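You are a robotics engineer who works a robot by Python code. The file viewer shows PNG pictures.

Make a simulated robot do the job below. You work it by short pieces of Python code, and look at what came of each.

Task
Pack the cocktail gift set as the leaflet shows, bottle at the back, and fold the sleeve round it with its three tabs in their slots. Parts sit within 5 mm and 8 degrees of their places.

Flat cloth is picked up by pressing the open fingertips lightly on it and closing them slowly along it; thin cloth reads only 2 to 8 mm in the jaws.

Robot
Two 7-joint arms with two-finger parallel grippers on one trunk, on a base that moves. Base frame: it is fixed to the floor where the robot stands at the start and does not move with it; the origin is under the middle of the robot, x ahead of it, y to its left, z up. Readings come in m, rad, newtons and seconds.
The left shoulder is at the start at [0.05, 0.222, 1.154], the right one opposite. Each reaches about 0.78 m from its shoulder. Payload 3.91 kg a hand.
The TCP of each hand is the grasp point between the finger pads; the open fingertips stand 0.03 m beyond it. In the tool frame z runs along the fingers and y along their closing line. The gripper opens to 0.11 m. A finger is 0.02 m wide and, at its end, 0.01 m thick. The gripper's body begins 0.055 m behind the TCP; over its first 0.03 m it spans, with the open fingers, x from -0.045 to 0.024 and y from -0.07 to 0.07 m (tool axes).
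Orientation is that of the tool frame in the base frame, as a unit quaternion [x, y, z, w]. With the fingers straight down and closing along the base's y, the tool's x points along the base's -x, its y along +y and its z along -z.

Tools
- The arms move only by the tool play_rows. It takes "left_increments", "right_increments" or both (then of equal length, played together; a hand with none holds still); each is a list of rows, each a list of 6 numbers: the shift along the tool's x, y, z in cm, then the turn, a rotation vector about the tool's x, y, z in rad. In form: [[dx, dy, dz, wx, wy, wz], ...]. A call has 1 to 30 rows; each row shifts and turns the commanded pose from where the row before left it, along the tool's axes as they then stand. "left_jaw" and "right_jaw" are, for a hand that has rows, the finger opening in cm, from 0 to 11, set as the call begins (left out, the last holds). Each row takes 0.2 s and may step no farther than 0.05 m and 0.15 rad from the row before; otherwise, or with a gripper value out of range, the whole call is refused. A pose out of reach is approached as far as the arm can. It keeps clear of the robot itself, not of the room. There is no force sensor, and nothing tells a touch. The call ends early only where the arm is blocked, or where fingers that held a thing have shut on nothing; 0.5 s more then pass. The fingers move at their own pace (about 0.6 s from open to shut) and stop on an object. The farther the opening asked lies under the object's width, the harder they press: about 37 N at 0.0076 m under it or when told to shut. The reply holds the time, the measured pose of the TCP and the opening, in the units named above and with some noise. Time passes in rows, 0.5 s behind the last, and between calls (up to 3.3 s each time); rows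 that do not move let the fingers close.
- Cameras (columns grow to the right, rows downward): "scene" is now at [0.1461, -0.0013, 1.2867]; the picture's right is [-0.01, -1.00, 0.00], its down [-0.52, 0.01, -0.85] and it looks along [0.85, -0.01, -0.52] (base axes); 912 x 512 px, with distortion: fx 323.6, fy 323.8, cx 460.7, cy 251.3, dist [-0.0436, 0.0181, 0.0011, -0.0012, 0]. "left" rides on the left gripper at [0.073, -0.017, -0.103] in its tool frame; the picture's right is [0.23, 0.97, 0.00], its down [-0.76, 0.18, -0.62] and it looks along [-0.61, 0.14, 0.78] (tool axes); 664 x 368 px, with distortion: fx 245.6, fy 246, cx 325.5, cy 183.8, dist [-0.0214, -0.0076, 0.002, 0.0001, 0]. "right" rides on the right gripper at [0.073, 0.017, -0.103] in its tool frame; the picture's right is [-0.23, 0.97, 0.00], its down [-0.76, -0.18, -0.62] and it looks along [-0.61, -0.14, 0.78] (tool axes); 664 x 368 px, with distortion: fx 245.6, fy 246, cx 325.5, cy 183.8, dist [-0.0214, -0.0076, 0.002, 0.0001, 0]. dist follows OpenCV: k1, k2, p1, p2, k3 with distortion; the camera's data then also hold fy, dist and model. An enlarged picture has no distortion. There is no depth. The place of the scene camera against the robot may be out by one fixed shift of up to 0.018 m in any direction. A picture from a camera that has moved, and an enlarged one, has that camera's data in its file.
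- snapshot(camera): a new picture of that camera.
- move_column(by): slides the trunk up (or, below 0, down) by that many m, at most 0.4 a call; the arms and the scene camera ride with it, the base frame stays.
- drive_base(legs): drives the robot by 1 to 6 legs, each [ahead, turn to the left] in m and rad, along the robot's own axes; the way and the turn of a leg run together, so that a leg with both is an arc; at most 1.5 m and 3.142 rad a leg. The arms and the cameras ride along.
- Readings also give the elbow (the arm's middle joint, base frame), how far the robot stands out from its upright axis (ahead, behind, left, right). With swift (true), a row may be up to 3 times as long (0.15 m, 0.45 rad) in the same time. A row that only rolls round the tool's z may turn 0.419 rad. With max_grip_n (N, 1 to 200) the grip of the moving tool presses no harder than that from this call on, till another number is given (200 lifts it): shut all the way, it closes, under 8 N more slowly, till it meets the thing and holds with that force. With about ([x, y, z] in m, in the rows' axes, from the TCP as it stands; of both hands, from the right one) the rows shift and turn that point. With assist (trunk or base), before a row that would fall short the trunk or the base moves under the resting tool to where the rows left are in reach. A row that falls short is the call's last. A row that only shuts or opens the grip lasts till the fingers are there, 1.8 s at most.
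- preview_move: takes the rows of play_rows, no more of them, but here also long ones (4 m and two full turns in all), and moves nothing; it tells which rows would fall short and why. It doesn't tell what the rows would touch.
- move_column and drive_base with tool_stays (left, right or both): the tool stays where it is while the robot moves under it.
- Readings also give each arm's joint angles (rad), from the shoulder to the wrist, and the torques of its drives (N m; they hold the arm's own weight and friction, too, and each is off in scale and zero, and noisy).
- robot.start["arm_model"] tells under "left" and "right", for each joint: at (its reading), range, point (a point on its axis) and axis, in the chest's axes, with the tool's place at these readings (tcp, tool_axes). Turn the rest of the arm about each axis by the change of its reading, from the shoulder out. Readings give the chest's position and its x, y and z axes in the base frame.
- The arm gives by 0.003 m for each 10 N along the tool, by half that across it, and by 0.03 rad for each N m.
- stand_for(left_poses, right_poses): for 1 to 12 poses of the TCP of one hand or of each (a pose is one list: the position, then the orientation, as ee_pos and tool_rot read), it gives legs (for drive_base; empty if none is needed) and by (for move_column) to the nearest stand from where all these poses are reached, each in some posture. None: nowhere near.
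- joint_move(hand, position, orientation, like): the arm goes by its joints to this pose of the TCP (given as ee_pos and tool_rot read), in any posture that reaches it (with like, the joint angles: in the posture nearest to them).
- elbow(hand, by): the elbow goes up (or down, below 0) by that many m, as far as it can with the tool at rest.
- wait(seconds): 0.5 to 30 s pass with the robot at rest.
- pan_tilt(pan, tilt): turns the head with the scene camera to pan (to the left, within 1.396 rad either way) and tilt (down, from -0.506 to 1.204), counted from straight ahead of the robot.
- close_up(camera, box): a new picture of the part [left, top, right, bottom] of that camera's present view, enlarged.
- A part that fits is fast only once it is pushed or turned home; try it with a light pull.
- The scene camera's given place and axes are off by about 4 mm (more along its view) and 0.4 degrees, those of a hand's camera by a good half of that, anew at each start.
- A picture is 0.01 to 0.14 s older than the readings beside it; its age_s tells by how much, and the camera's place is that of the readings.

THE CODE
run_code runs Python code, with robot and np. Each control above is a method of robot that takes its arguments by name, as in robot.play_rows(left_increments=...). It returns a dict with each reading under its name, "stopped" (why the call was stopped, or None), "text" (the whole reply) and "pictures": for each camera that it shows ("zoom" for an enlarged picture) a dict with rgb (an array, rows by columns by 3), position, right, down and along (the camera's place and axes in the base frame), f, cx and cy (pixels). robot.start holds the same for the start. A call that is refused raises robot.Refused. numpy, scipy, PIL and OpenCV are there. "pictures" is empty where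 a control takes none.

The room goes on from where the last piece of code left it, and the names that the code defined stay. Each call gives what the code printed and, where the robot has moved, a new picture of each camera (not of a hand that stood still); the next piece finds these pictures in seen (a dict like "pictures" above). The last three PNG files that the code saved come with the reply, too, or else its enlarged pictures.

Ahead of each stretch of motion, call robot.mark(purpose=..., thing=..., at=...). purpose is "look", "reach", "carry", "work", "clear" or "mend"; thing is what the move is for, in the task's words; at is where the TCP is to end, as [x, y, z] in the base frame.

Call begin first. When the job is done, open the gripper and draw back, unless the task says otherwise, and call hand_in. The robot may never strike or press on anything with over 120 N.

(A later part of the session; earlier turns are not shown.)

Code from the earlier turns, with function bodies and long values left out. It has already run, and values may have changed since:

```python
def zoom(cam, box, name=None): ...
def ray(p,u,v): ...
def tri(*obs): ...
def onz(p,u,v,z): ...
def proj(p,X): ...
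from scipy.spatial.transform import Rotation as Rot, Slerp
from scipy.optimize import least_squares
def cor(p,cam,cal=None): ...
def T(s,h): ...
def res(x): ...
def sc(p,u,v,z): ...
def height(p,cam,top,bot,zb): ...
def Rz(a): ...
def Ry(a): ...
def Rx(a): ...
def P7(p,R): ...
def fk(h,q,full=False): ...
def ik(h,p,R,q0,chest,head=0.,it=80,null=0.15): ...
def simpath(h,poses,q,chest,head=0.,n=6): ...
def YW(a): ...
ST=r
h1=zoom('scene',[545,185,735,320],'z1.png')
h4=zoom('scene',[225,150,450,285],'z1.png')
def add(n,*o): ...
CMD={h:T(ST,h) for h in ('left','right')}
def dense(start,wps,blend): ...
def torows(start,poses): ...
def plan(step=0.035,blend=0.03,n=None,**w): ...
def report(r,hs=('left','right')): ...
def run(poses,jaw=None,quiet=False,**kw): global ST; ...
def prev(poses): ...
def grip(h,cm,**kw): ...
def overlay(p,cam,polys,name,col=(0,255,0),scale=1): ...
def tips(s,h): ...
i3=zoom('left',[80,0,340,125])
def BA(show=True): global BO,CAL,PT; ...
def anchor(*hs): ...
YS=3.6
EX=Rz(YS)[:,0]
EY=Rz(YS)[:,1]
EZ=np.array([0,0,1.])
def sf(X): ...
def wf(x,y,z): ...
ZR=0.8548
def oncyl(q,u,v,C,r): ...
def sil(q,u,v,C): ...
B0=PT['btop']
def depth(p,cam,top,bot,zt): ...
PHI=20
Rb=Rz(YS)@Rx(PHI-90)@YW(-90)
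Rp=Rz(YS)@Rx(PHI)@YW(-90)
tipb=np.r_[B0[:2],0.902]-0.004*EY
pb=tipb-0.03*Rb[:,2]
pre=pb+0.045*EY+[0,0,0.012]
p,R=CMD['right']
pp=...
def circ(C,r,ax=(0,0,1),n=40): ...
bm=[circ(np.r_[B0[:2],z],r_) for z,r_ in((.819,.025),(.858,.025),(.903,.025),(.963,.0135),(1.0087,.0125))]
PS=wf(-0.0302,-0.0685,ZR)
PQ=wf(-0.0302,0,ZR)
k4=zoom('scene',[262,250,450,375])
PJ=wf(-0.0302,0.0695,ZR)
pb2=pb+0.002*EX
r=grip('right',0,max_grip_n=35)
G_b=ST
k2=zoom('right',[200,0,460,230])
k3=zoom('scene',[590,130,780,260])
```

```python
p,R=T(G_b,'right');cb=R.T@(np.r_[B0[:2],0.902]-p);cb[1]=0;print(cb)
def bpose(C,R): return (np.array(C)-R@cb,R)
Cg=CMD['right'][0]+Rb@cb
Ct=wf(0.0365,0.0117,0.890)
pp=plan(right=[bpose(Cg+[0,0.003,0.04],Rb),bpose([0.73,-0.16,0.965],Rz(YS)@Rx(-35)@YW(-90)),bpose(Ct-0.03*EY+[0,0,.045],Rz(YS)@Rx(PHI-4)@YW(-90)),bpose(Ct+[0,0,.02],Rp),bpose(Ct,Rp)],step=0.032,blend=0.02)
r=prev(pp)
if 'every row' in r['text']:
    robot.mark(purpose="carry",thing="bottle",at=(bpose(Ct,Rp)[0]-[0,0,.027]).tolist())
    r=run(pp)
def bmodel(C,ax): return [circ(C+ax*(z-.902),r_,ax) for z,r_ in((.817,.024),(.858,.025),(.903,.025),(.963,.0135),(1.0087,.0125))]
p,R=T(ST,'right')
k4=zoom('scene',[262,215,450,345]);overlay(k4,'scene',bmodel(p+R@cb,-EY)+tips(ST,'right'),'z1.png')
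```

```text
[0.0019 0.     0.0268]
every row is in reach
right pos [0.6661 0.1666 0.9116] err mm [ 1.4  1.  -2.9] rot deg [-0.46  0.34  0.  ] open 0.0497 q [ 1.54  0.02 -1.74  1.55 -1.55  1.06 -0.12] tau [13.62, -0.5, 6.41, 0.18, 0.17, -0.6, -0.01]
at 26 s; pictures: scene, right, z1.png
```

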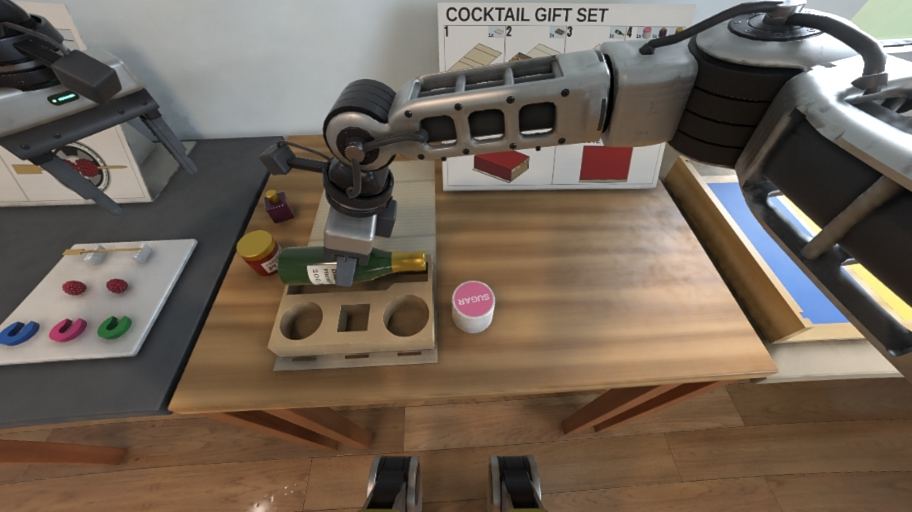

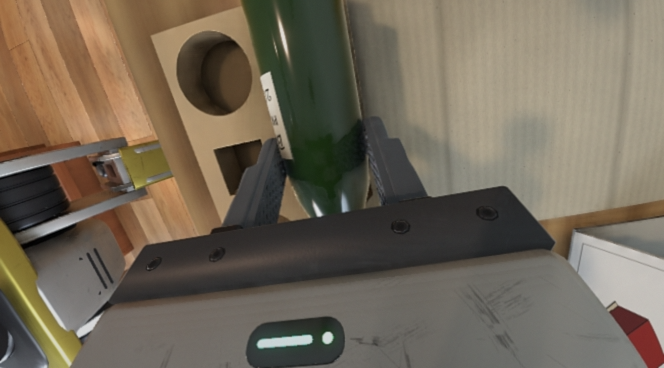

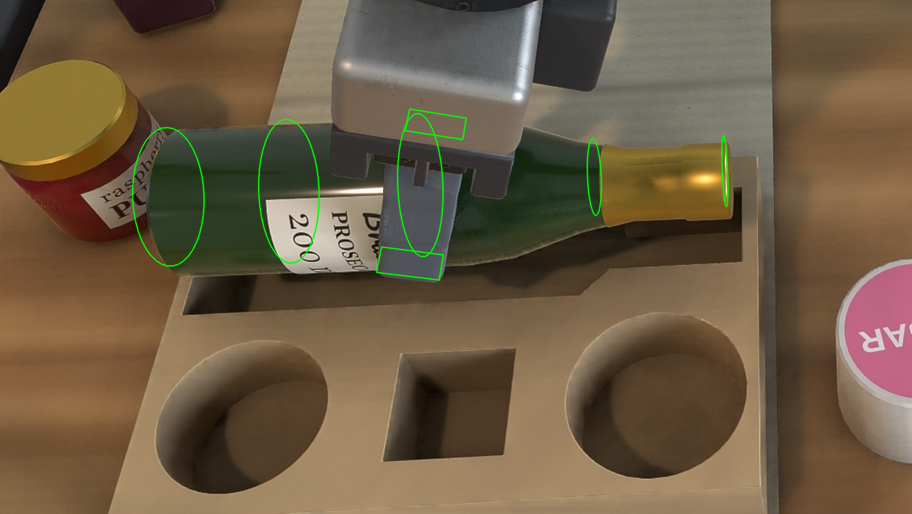

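```python
k5=zoom('right',[140,0,440,225])
SQ=[wf(-.0302+a*.0195,b*.0195,ZR) for a,b in((1,1),(1,-1),(-1,-1),(-1,1))]
TR=[wf(.0095,.0995,ZR),wf(.0635,.0995,ZR),wf(.0635,-.04,ZR),wf(.0533,-.05,ZR),wf(.0533,-.098,ZR),wf(.02,-.098,ZR),wf(.02,-.05,ZR),wf(.0095,-.04,ZR)]
overlay(k5,'right',bmodel(p+R@cb,-EY)[:3]+tips(ST,'right')+[SQ,TR,circ(PJ,.0275)],'z1.png',scale=1.5)
k6=zoom('scene',[270,235,360,300],'z2.png');k7=zoom('scene',[350,235,440,300],'z3.png')
```

```text
at 26 s; pictures: z1.png, z2.png, z3.png
```

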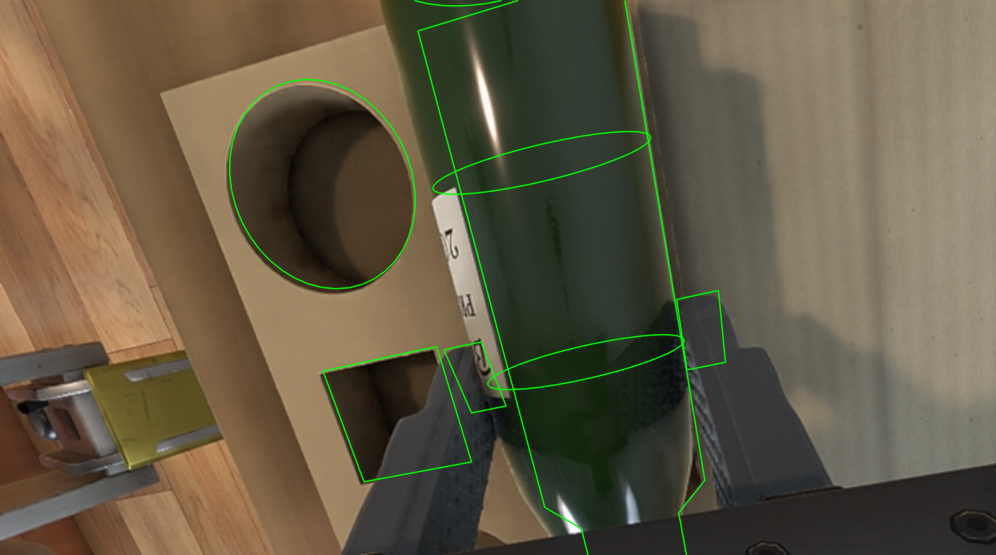

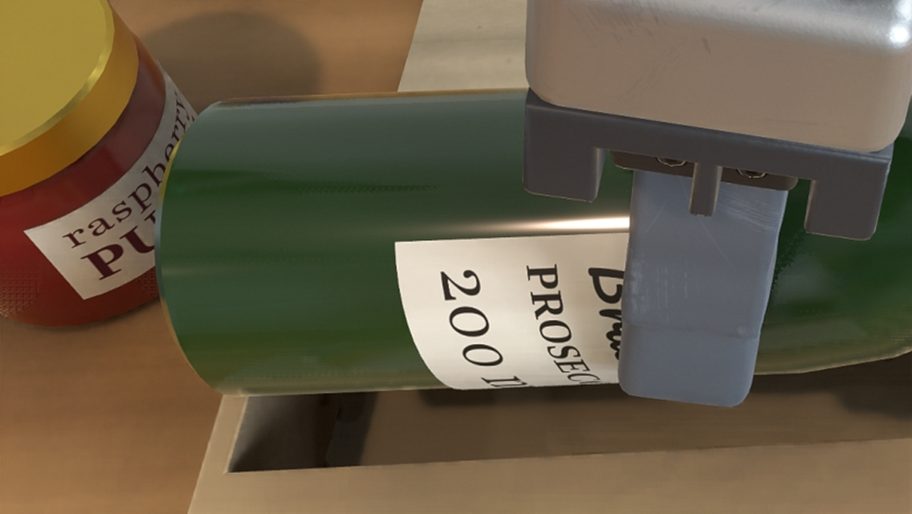

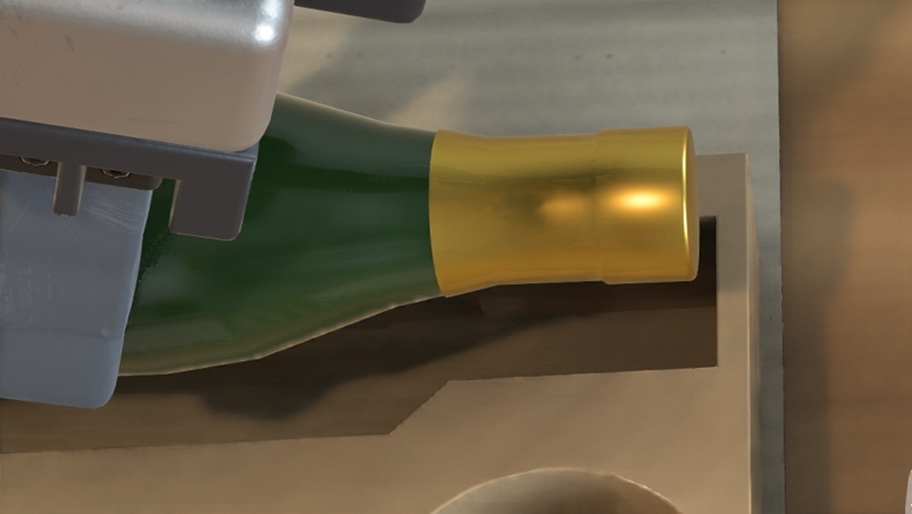

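```python
obs=[(cor(k6,'scene'),u,v,.025) for u,v in((225,100),(520,89),(225,394),(610,381))]+[(cor(k7,'scene'),u,v,.0137) for u,v in((640,128),(640,282))]+[(cor(k5,'right'),u/1.5,v/1.5,.025) for u,v in((387,20),(433,200),(631,0),(655,160),(680,310))]
def rb(x):
    C=wf(x[0],0,x[1]);a=EY+x[2]*EX+x[3]*EZ;r=[]
    for q,u,v,rad in obs:
        o,d=ray(q,u,v);n=np.cross(a,d);n/=np.linalg.norm(n);r.append(abs(n@(C-o))-rad)
    return np.array(r)*1000
o=least_squares(rb,[.0365,.885,0,0]);print(o.x,o.fun)
print('neck end',sf(sc(k7,698,205,o.x[1])),'model',sf(p+R@cb),(p+R@cb)[2],'tips',np.array(tips(ST,'right'))[:,:,2].min())
```

```text
[ 0.0378  0.8822 -0.0039  0.0208] [ 0.2746  0.4071  0.7274  1.2443 -0.0536 -0.148   0.128   1.3935  1.2207  0.6593  0.6359]
neck end [ 0.0363 -0.0968  0.0635] model [0.0378 0.0124 0.0683] 0.8870117633257221 tips 0.8797610980169416
at 26 s; pictures: none, as the robot has not moved
```

```python
p,R=CMD['right'];C=p+R@cb;R2=Rot.from_rotvec(np.radians(-1.2)*EX).as_matrix()@R
C1=C-0.0012*EX+0.0015*EY
w=[bpose(C1-0.006*EZ,R2),bpose(C1-0.024*EZ,R2)]
robot.mark(purpose="carry",thing="bottle",at=w[-1][0].tolist())
r=run(plan(right=w,n=5,blend=.003))
k4=zoom('scene',[262,215,450,345],'z1.png')
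```

```text
right pos [0.6649 0.168  0.8903] err mm [ 1.5  0.4 -0.4] rot deg [ 0.1   0.09 -0.14] open 0.0497 q [ 1.51  0.   -1.78  1.52 -1.59  1.03 -0.11] tau [11.66, -1.3, 4.46, 0.67, 0.4, -0.59, 0.07]
at 27 s; pictures: scene, right, z1.png
```

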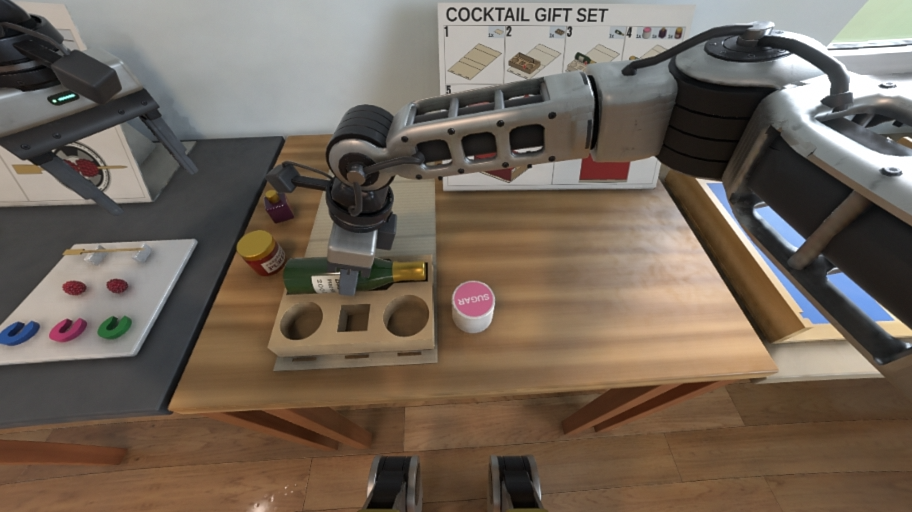

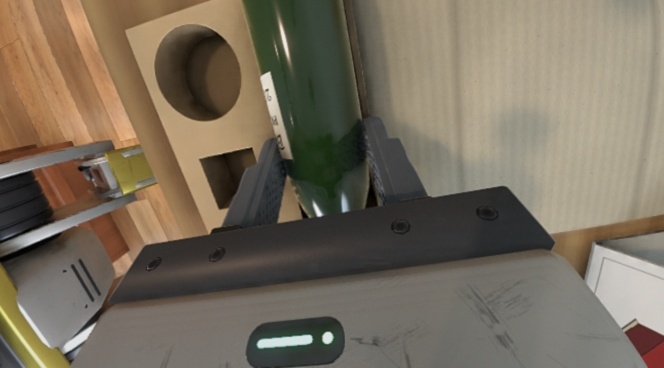

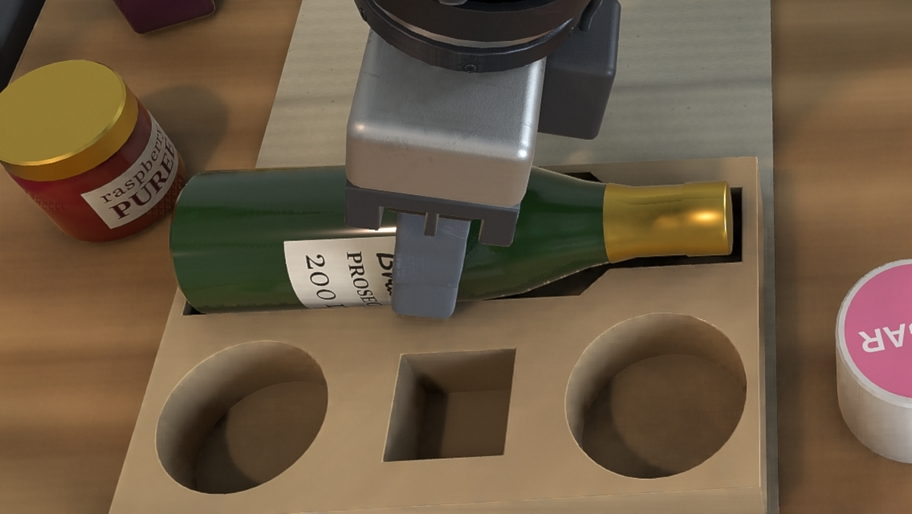

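```python
a_,b_=sc(h4,228,281,.817),sc(h4,297,263,.817);d=a_-b_;print('purple yaw',np.degrees(np.arctan2(-d[0],d[1])),np.linalg.norm(d))
q=cor(i3,'left');Q4=np.array([onz(q,*uv,.857) for uv in((331,195),(404,250),(367,306),(297,252))]);print(Q4,[round(np.degrees(np.arctan2(*(Q4[(i+1)%4]-Q4[i])[1::-1]))%90,1) for i in range(4)])
print(height(h4,'scene',(266,206),(298,262),.817))
robot.mark(purpose="clear",thing="bottle",at=(CMD['right'][0]+[0,0,.03]).tolist())
grip('right',7.2)
anchor('right','left')
p,R=CMD['right'];TIN=PT['tin'];CAP=PT['cap'];YP=19.
pp=plan(right=[(p+[0,-0.003,.045],R),([TIN[0]+.005,TIN[1]+.03,0.94],YW(YS-90)),([TIN[0],TIN[1],0.912],YW(YS-90))],left=[([CAP[0]-.01,CAP[1],0.95],YW(YP+85)),([CAP[0],CAP[1],0.915],YW(YP+90))],blend=.015)
r=prev(pp)
robot.mark(purpose="reach",thing="sugar tin",at=[TIN[0],TIN[1],0.882])
r=run(pp,jaw={'left':5.5})
```

```text
purple yaw 22.005181964311507 0.03142805787018361
[[0.8088 0.3207 0.857 ]
 [0.7938 0.3509 0.857 ]
 [0.8252 0.3656 0.857 ]
 [0.8383 0.3337 0.857 ]] [np.float64(26.4), np.float64(25.1), np.float64(22.3), np.float64(23.6)]
(array([0.8096, 0.3218, 0.817 ]), array([0.81  , 0.3213, 0.8543]))
right pos [0.6645 0.1684 0.8901] err mm [ 1.1  0.8 -0.6] rot deg [-0.4   0.24 -0.19] open 0.0715 q [ 1.51 -0.   -1.78  1.52 -1.58  1.04 -0.11] tau [10.72, -0.59, 4.03, 0.02, -0.05, -0.22, 0.02]
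every row is in reach
right pos [0.6194 0.002  0.9104] err mm [ 0.1 -0.6 -1.6] rot deg [0.   0.   0.05] open 0.0715 q [ 1.71  0.34 -1.9   2.03 -1.58  1.26  0.04] tau [10.6, -0.17, 3.85, -0.48, 0.01, -0.12, -0.05]
left pos [0.8168 0.344  0.9144] err mm [-0.9  1.4 -0.6] rot deg [-0.07 -0.09  0.38] open 0.0547 q [ 1.58  0.82 -1.76  1.31 -1.51  1.4  -0.76] tau [12.42, -0.57, 5.04, 0.08, 0.07, -0.07, -0.03]
at 30 s; pictures: scene, right, left
```

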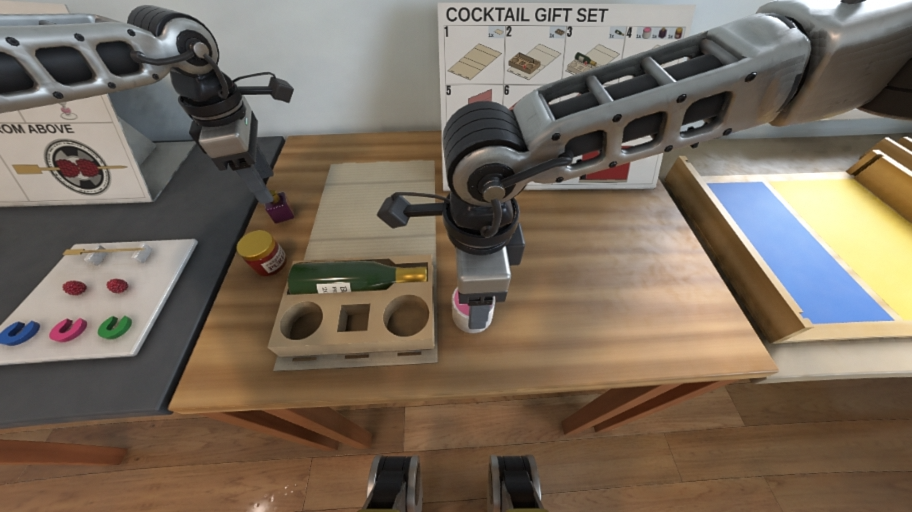

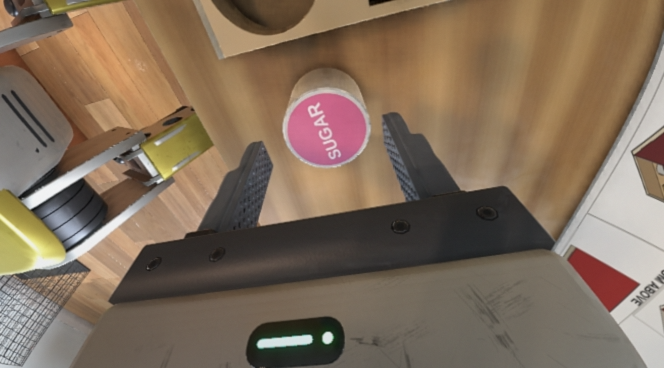

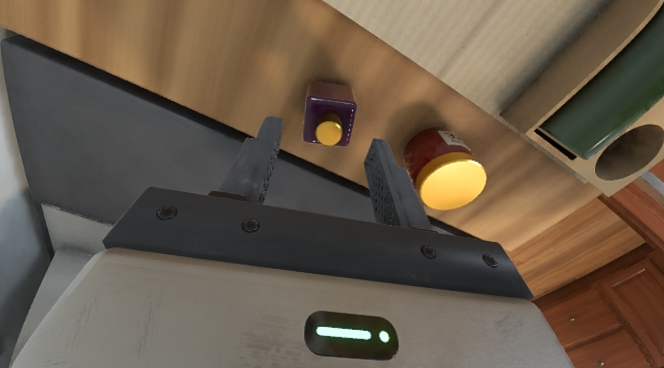

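```python
m1=zoom('scene',[262,240,510,380]);overlay(m1,'scene',bmodel(wf(.0365,.0117,ZR-.0055),-EY)+[circ(PJ,.0275),circ(PS,.0305),SQ],'z1.png')
m2=zoom('right',[190,0,450,200]);overlay(m2,'right',[circ(TIN,.027),circ(np.r_[TIN[:2],.817],.028),circ(PS,.0305)]+tips(ST,'right'),'z2.png',scale=1.4)
def sq(C,h,yaw,z): return [np.r_[(np.array(C)+Rz(yaw)@[a*h,b*h,0])[:2],z] for a,b in((1,1),(1,-1),(-1,-1),(-1,1))]
JAR=PT['jar']
m3=zoom('left',[240,30,540,220]);overlay(m3,'left',[sq(CAP,.0175,24,.855),sq(CAP,.0175,24,.817),circ(CAP,.009),circ(JAR,.025)]+tips(ST,'left'),'z3.png',scale=1.5)
```

```text
at 30 s; pictures: z1.png, z2.png, z3.png
```

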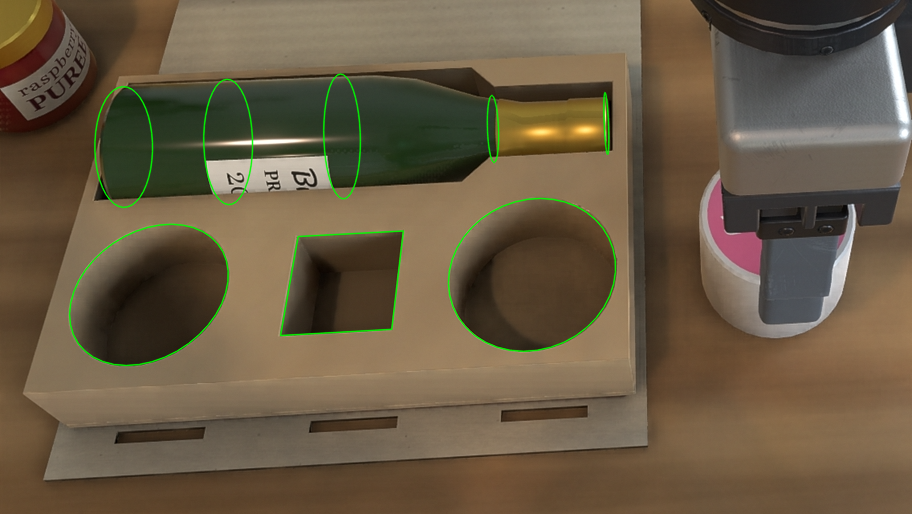

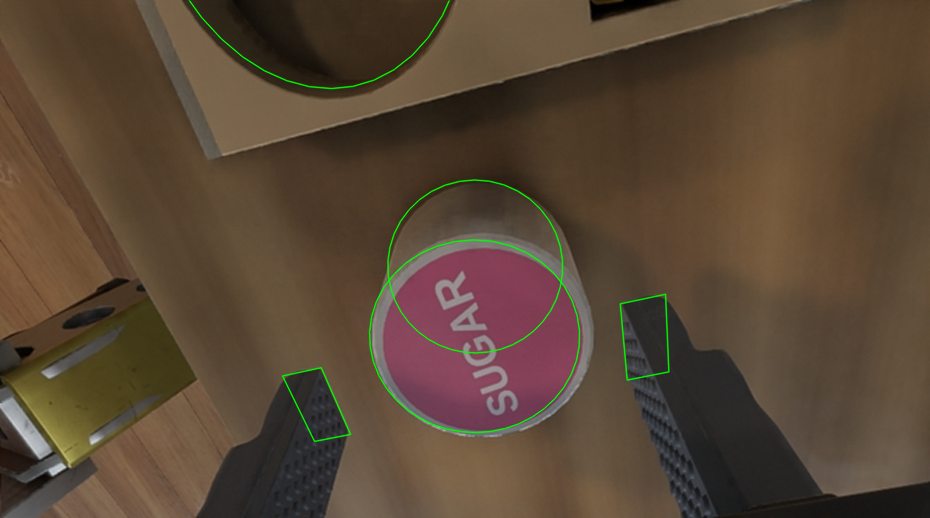

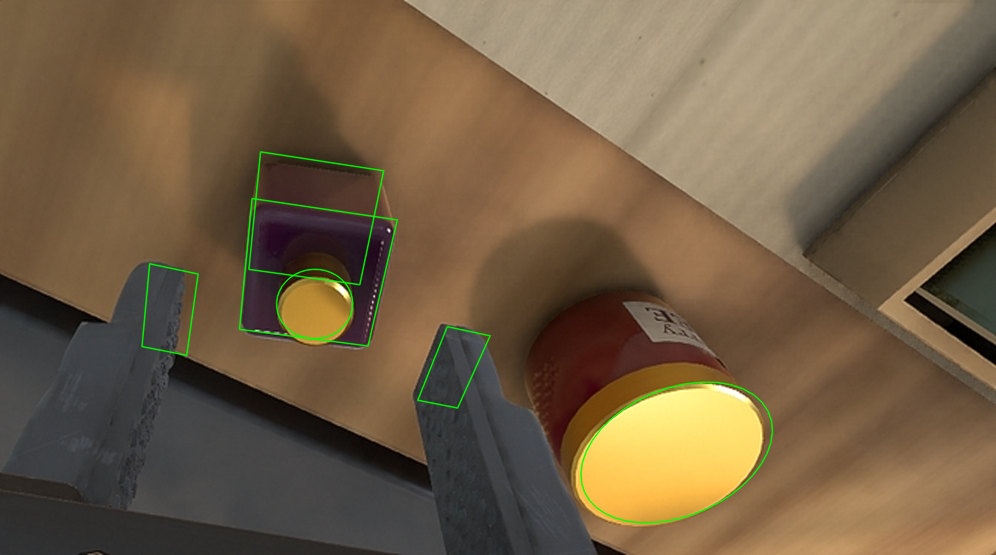

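```python
n1=zoom('left',[310,0,420,70],'z1.png');n2=zoom('left',[420,70,530,145],'z2.png');n3=zoom('left',[520,135,630,205],'z3.png')
```

```text
at 30 s; pictures: z1.png, z2.png, z3.png
```

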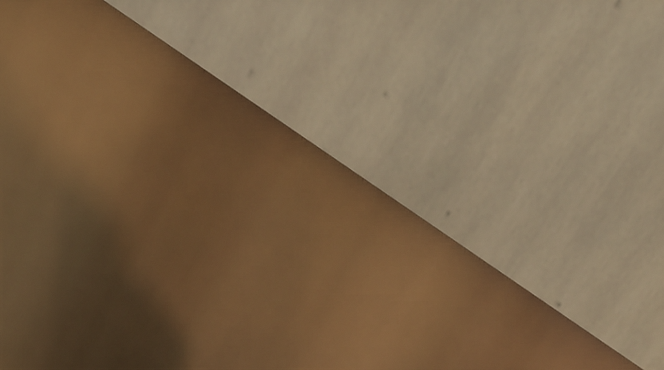

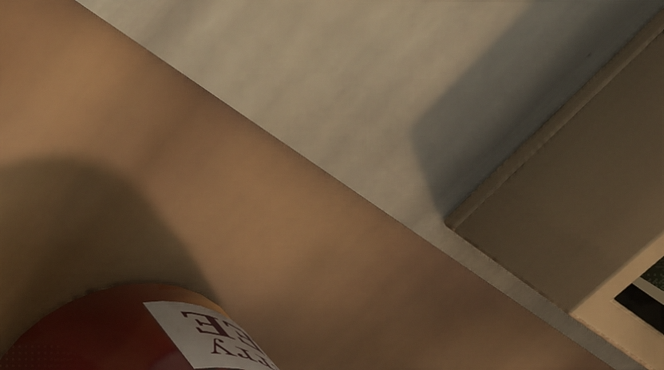

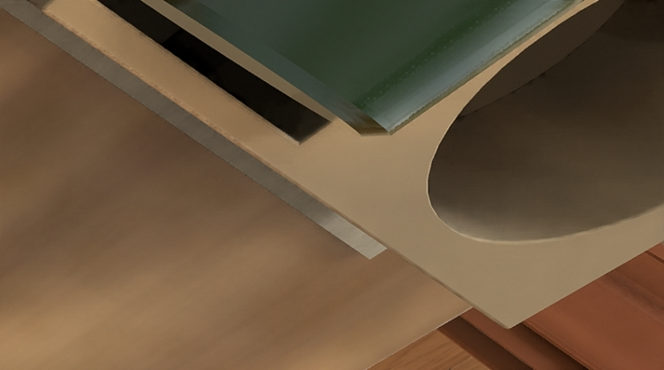

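```python
anchor('right');Rt=YW(YS-90)
pg=np.array([0.6203,0.0028,0.882])
robot.mark(purpose="reach",thing="sugar tin",at=pg.tolist())
run(plan(right=[(pg,Rt)],n=3))
grip('right',0,max_grip_n=20);G_t=ST
ph=np.r_[PS[:2],0.882+0.046]
robot.mark(purpose="carry",thing="sugar tin",at=[PS[0],PS[1],0.889])
run(plan(right=[(pg+[0,0.002,.054],Rt),(ph+[0,-.01,.008],Rt),(ph,Rt)],blend=.015,step=.03))
p,R=T(ST,'right');top=p+R@(T(G_t,'right')[1].T@(TIN+[.001,0,0]-T(G_t,'right')[0]));print(top,sf(top))
m1=zoom('scene',[330,255,490,375]);overlay(m1,'scene',[circ(top,.0285),circ(top-.05*EZ,.0285),circ(PS,.0305)]+tips(ST,'right'),'z1.png')
m2=zoom('right',[190,0,450,200]);overlay(m2,'right',[circ(top,.0285),circ(top-.05*EZ,.0285),circ(PS,.0305),SQ],'z2.png',scale=1.4)
```

```text
right pos [0.6202 0.0037 0.8817] err mm [-0.1  0.9 -0.3] rot deg [0.08 0.08 0.05] open 0.0715 q [ 1.65  0.32 -1.94  2.   -1.64  1.23  0.04] tau [10.6, -0.54, 4.02, 0.13, 0.01, -0.09, 0.01]
right pos [0.6202 0.0037 0.8817] err mm [-0.1  0.9 -0.3] rot deg [0.08 0.08 0.05] open 0.057 q [ 1.65  0.32 -1.94  2.   -1.64  1.23  0.04] tau [10.87, -0.55, 4.03, 0.08, 0.11, -0.02, -0.04]
right pos [0.6026 0.0913 0.9276] err mm [ 0.1 -1.1 -0.4] rot deg [-0.08  0.08  0.05] open 0.0566 q [ 1.71  0.04 -1.82  1.83 -1.49  1.31  0.13] tau [10.96, 0.44, 4.69, -0.38, 0.0, -0.12, 0.0]
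[0.6027 0.0902 0.9131] [-0.0301 -0.0707  0.0944]
at 34 s; pictures: scene, right, z1.png, z2.png
```

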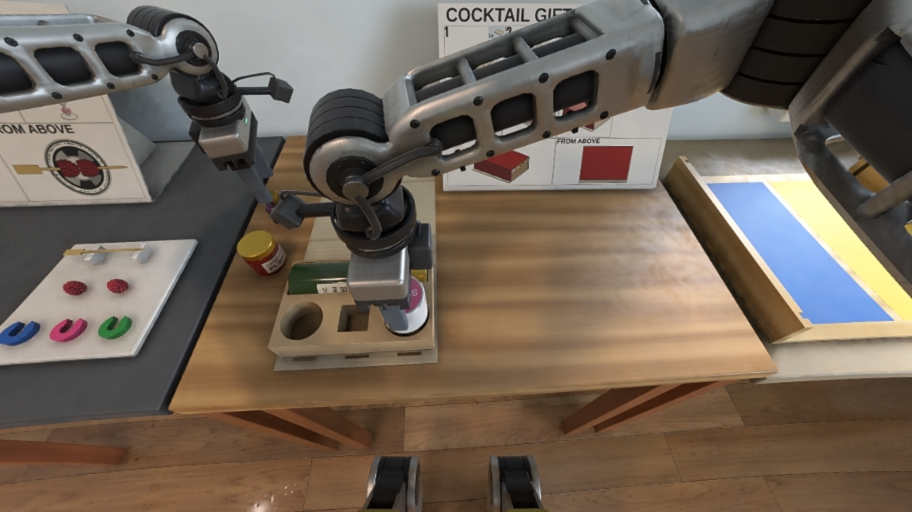

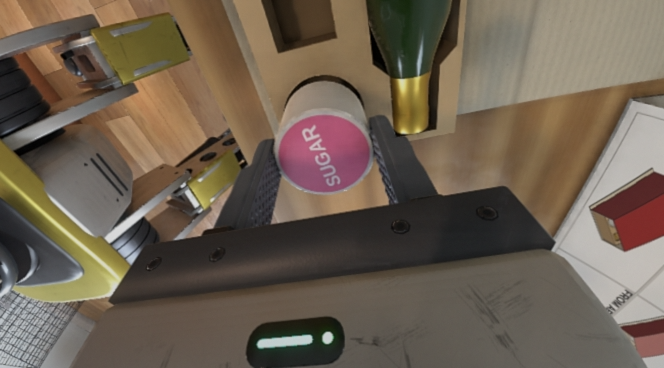

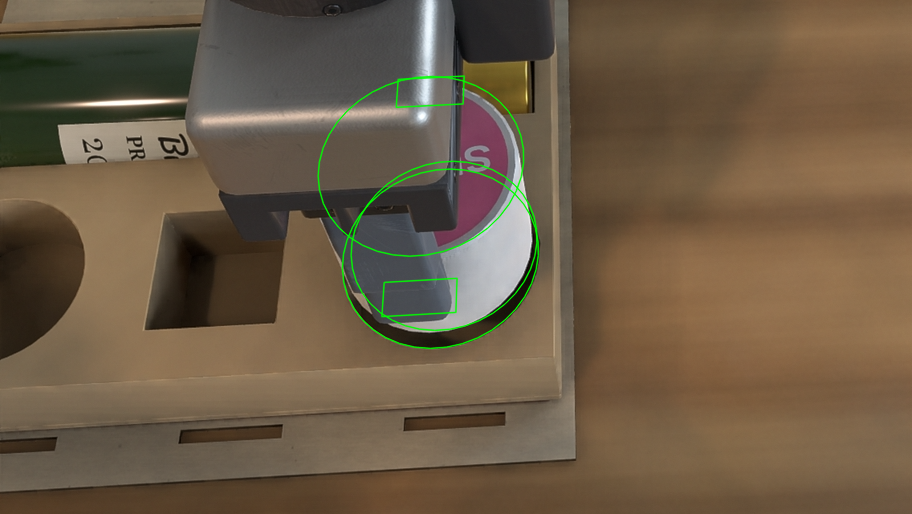

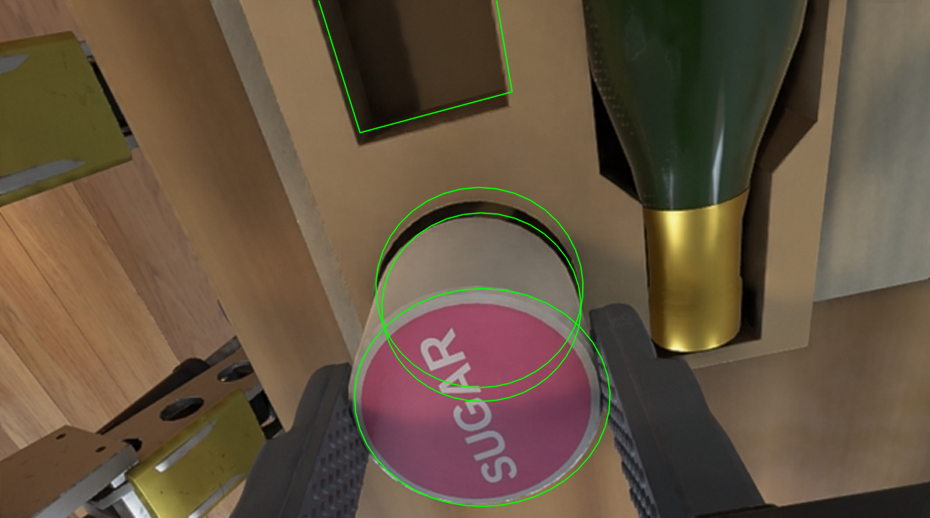

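```python
p,R=CMD['right'];anchor('left')
p2=p-0.0004*EY+[0,0,-0.0392]
pl_=np.array([CAP[0]+0.0002,CAP[1]+0.001,0.877]);Rl=YW(24+90)
robot.mark(purpose="carry",thing="sugar tin",at=p2.tolist())
run(plan(right=[(p2,R)],left=[(pl_+[0,0,.015],Rl),(pl_,Rl)],n=6,blend=.005))
m1=zoom('scene',[330,255,490,375],'z1.png')
m3=zoom('left',[220,70,440,230]);overlay(m3,'left',[sq(CAP,.0175,24,.855),sq(CAP,.0175,24,.817),circ(CAP,.009)]+tips(ST,'left'),'z2.png',scale=1.4)
m4=zoom('scene',[225,160,335,240]);overlay(m4,'scene',[sq(CAP,.0175,24,.855)]+tips(ST,'left'),'z3.png')
```

```text
right pos [0.6022 0.0915 0.8876] err mm [-0.3 -0.5 -1.2] rot deg [0.   0.   0.21] open 0.0566 q [ 1.64  0.02 -1.89  1.81 -1.57  1.25  0.14] tau [10.96, 0.0, 4.49, -0.13, 0.16, 0.1, -0.03]
left pos [0.821  0.3422 0.8777] err mm [ 3.1 -1.4  0.7] rot deg [-0.06 -0.1  -0.33] open 0.0547 q [ 1.51  0.8  -1.78  1.27 -1.54  1.32 -0.69] tau [12.4, -0.46, 4.84, 0.06, 0.16, -0.04, -0.06]
at 36 s; pictures: scene, right, left, z1.png, z2.png, z3.png
```

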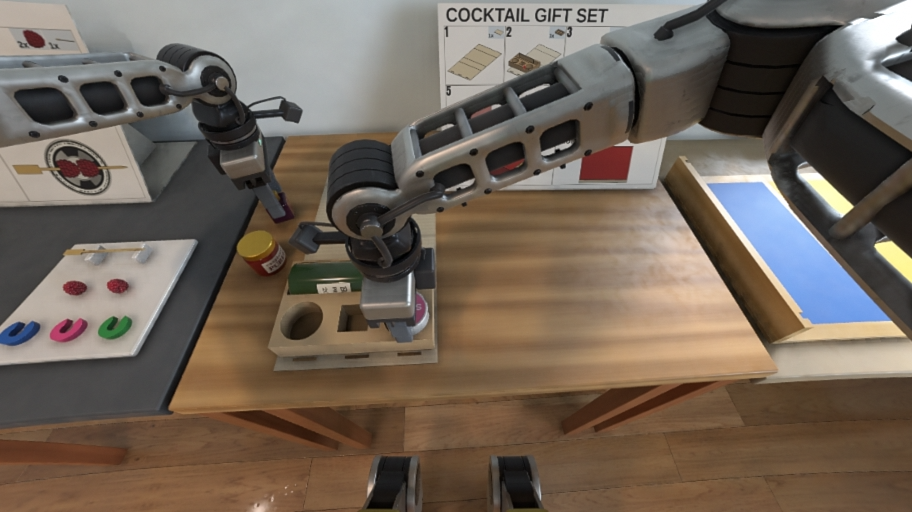

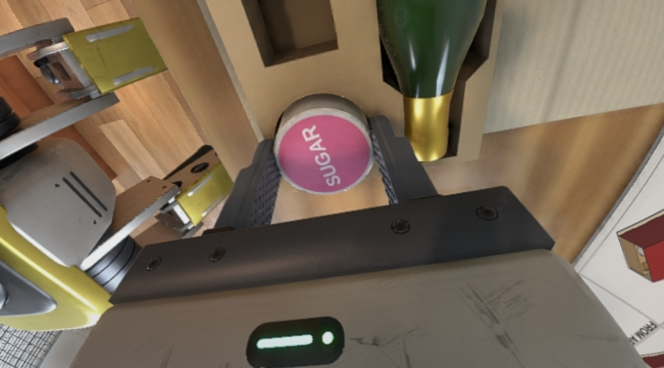

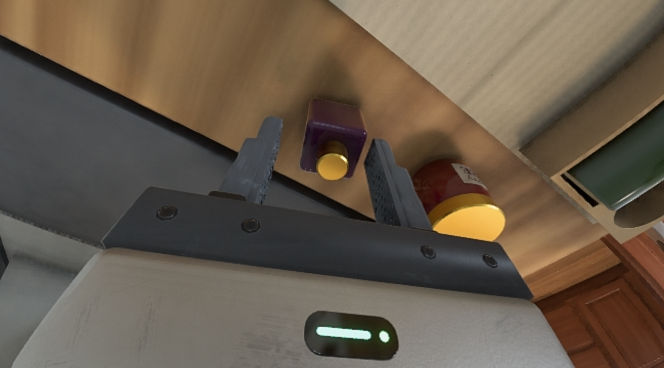

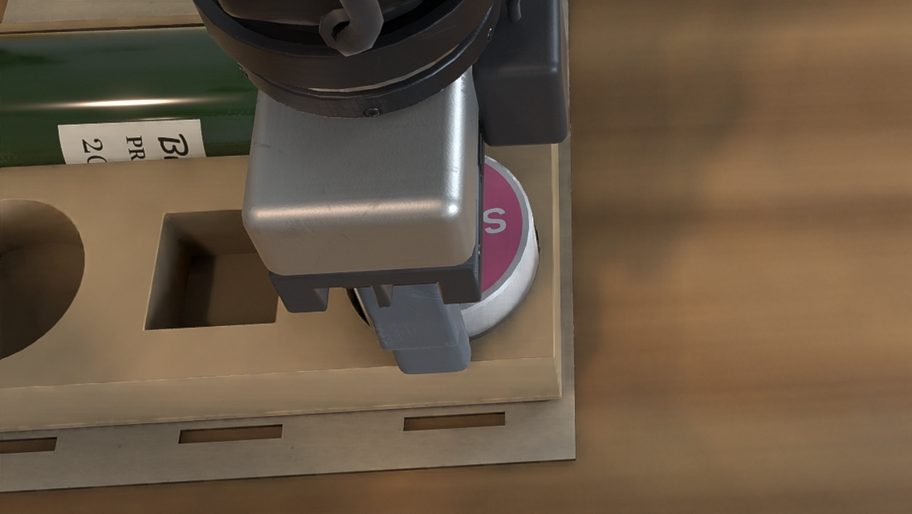

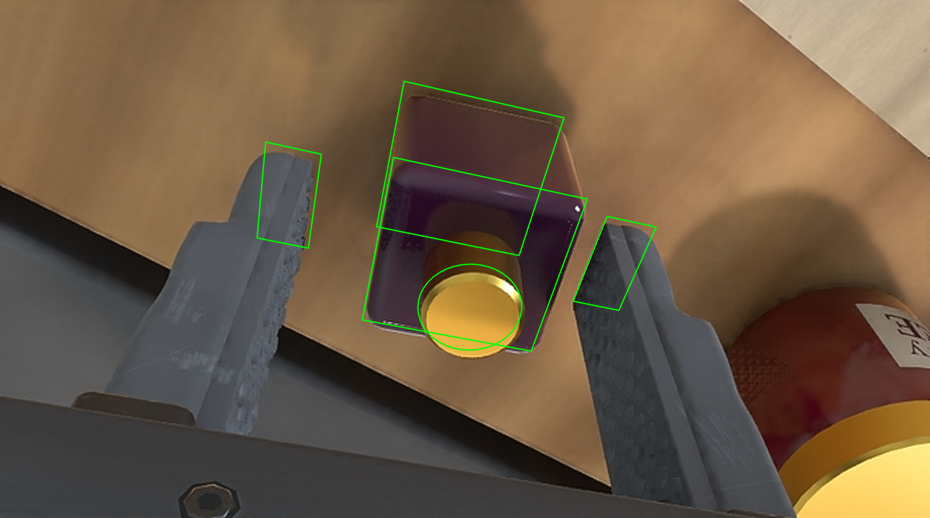

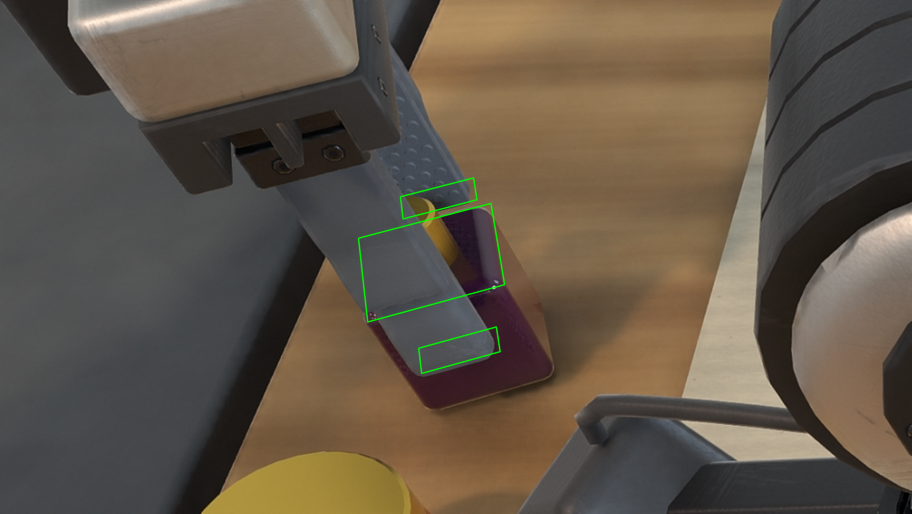

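```python
p,R=CMD['left'];pr_,Rr=CMD['right']
robot.mark(purpose="reach",thing="purple bottle",at=pl_.tolist())
run({'left':[(p+[-.002,0.0005,0],R)],'right':[CMD['right']]},jaw={'right':6.8},quiet=True)
grip('left',0,max_grip_n=15);G_p=ST
anchor('left');p,R=CMD['left'];Rq=YW(YS+90)
cp=R.T@(CAP+[0,.001,0]-p);cp[1]=0;print(cp)
ph=np.r_[(PQ-Rq@cp)[:2],p[2]+0.046]
pp=plan(left=[(p+[-.005,-.005,.05],R),([0.71,0.24,0.958],YW(104)),(ph+[0.004,0.004,.032],Rq),(ph,Rq)],right=[(pr_+[0,0,.05],Rr),([0.65,-0.11,0.97],Rr)],blend=.02)
prev(pp)
robot.mark(purpose="carry",thing="purple bottle",at=[PQ[0],PQ[1],0.885])
run(pp)
p,R=T(ST,'left');top=p+R@cp;print(top,sf(top))
mod=[sq(top,.0175,YS,top[2]-.015),sq(top,.0175,YS,top[2]-.053),SQ]
m1=zoom('scene',[280,260,420,365]);overlay(m1,'scene',mod,'z1.png')
m2=zoom('left',[220,50,440,210]);overlay(m2,'left',mod,'z2.png',scale=1.4)
```

```text
left pos [0.8186 0.3446 0.8776] err mm [2.7 0.5 0.6] rot deg [-0.06 -0.1  -0.33] open 0.0354 q [ 1.51  0.81 -1.78  1.28 -1.54  1.32 -0.69] tau [12.43, -0.91, 4.87, -0.25, 0.18, -0.01, -0.08]
[0.0005 0.     0.0074]
every row is in reach
left pos [0.5984 0.1577 0.9236] err mm [ 0.3 -3.5 -0. ] rot deg [ 0.25 -0.07  0.53] open 0.0354 q [ 1.65  0.75 -1.81  2.3  -1.66  1.4   0.04] tau [8.98, -1.16, 4.53, 0.73, 0.09, -0.08, -0.06]
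right pos [ 0.6511 -0.1124  0.9697] err mm [ 1.1 -2.4 -0.3] rot deg [0.08 0.08 0.21] open 0.0676 q [ 1.84  0.75 -1.84  2.13 -1.45  1.39 -0.3 ] tau [10.5, -1.94, 3.97, -1.22, 0.08, 0.03, 0.02]
[0.5984 0.1572 0.9162] [-0.0301 -0.0035  0.0975]
at 41 s; pictures: scene, right, left, z1.png, z2.png
```

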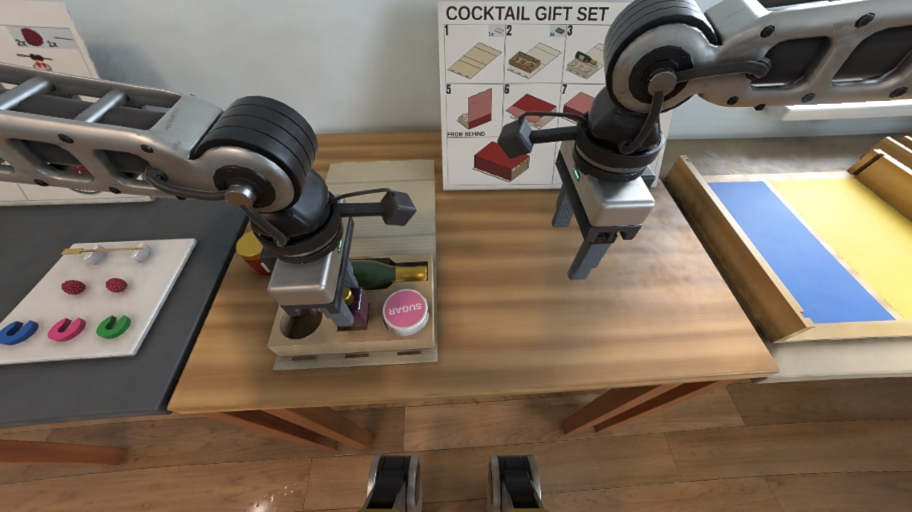

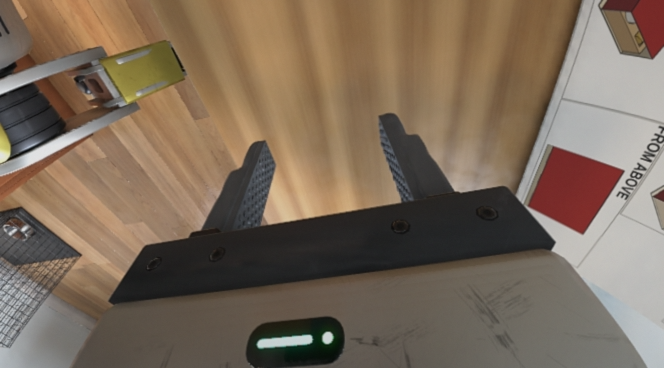

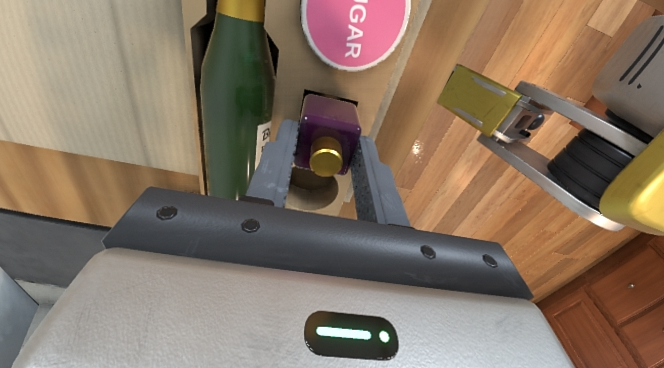

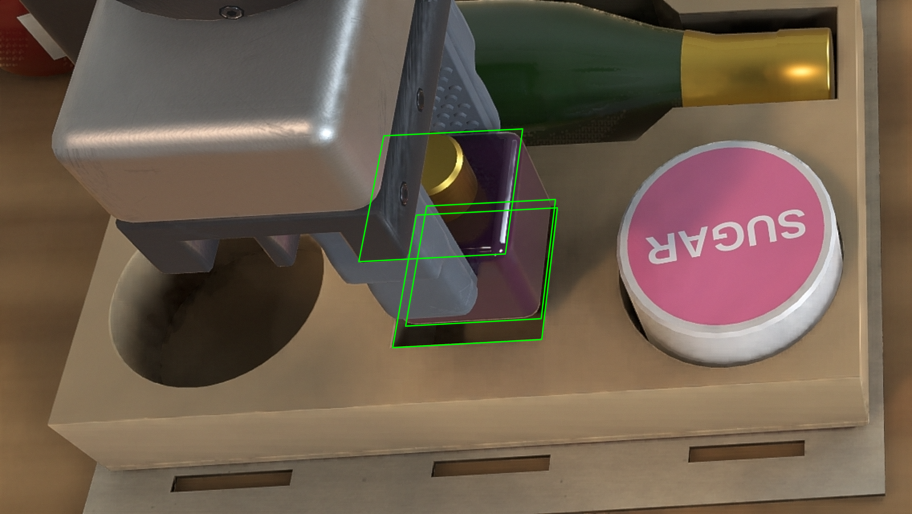

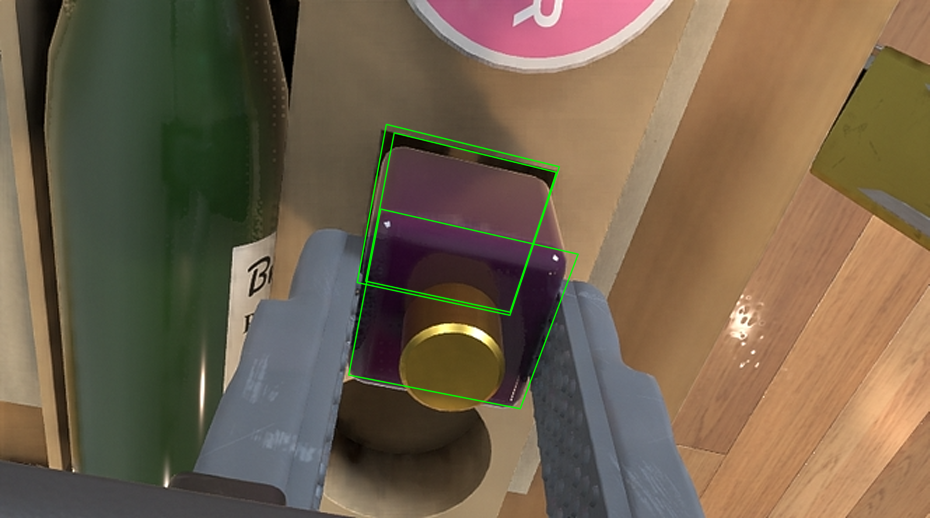

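```python
anchor('left');p,R=CMD['left'];tgt=p+0.003*EY-0.0003*EX
robot.mark(purpose="carry",thing="purple bottle",at=[tgt[0],tgt[1],0.8855])
run(plan(left=[(tgt-0.005*EZ,Rq)],n=2))
anchor('left');e=CMD['left'][0]-tgt;print(e)
if np.linalg.norm(e[:2])<0.0013:
    run(plan(left=[(np.r_[tgt[:2],0.8855],Rq)],n=5))
m1=zoom('scene',[280,260,420,365],'z1.png')
m2=zoom('left',[220,50,440,210],'z2.png')
```

```text
left pos [0.5998 0.1605 0.9187] err mm [ 1.9 -0.2  0.1] rot deg [-0.25  0.07 -0.04] open 0.0354 q [ 1.64  0.77 -1.82  2.3  -1.67  1.39  0.02] tau [8.65, -0.78, 4.31, 0.91, 0.08, -0.07, -0.07]
[ 0.0019 -0.0002 -0.0049]
at 41 s; pictures: scene, left, z1.png, z2.png
```

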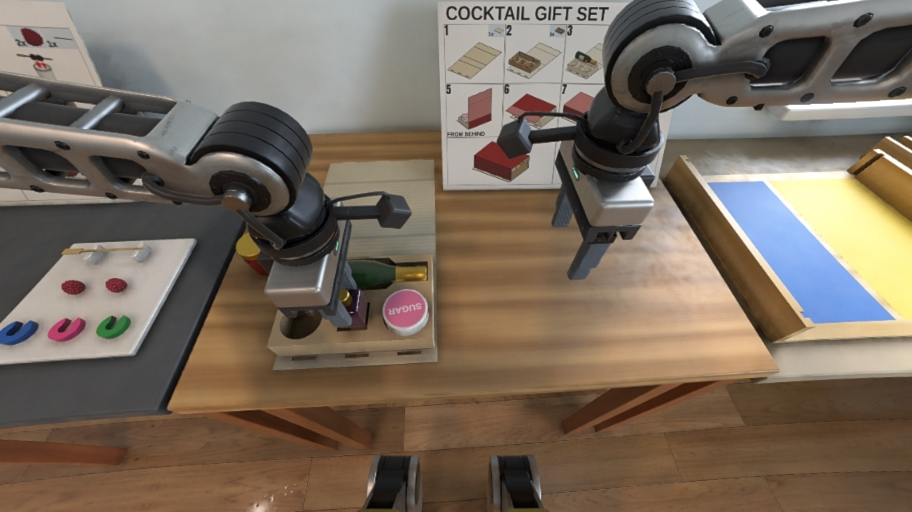

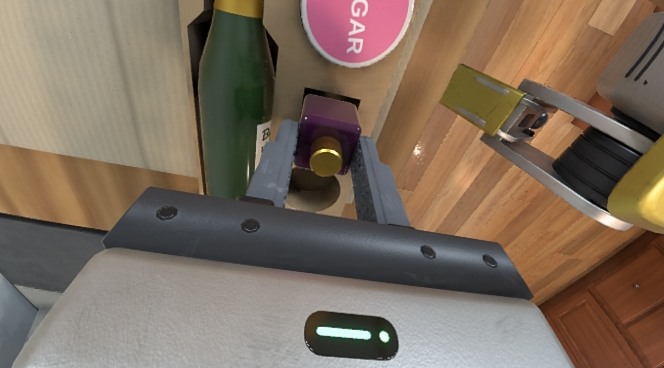

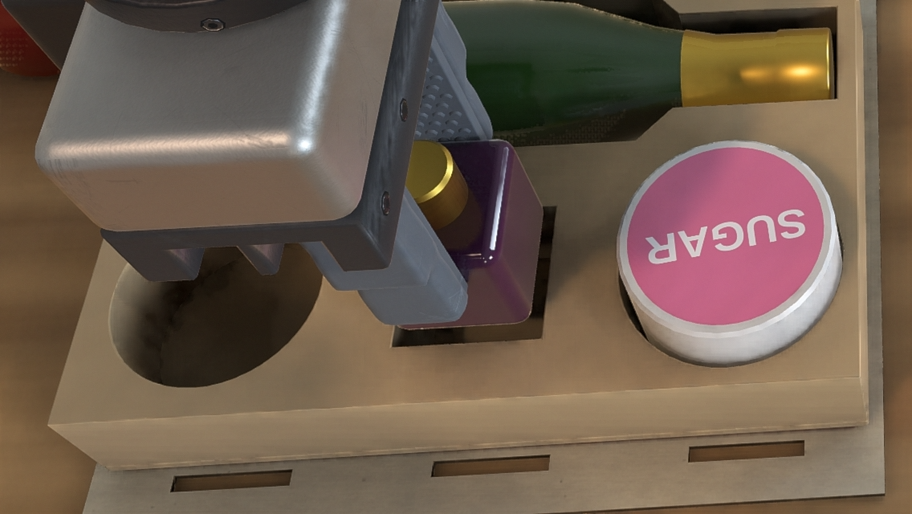

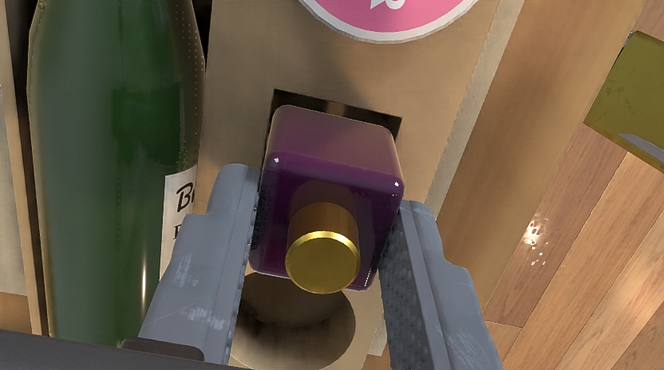

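```python
p,R=CMD['left'];t2=p-0.0016*EX
run({'left':[(np.r_[t2[:2],z],R) for z in(0.9175,0.913,0.904,0.893,0.8855)]})
m1=zoom('scene',[280,260,420,365],'z1.png')
m2=zoom('left',[220,50,440,210],'z2.png')
```

```text
left pos [0.5968 0.1604 0.8881] err mm [-1.4  0.   2.6] rot deg [ 0.16  0.01 -0.  ] open 0.0354 q [ 1.56  0.75 -1.86  2.28 -1.77  1.35  0.04] tau [7.27, -1.85, 2.81, 0.86, 0.17, -0.28, -0.07]
at 43 s; pictures: scene, left, z1.png, z2.png
```

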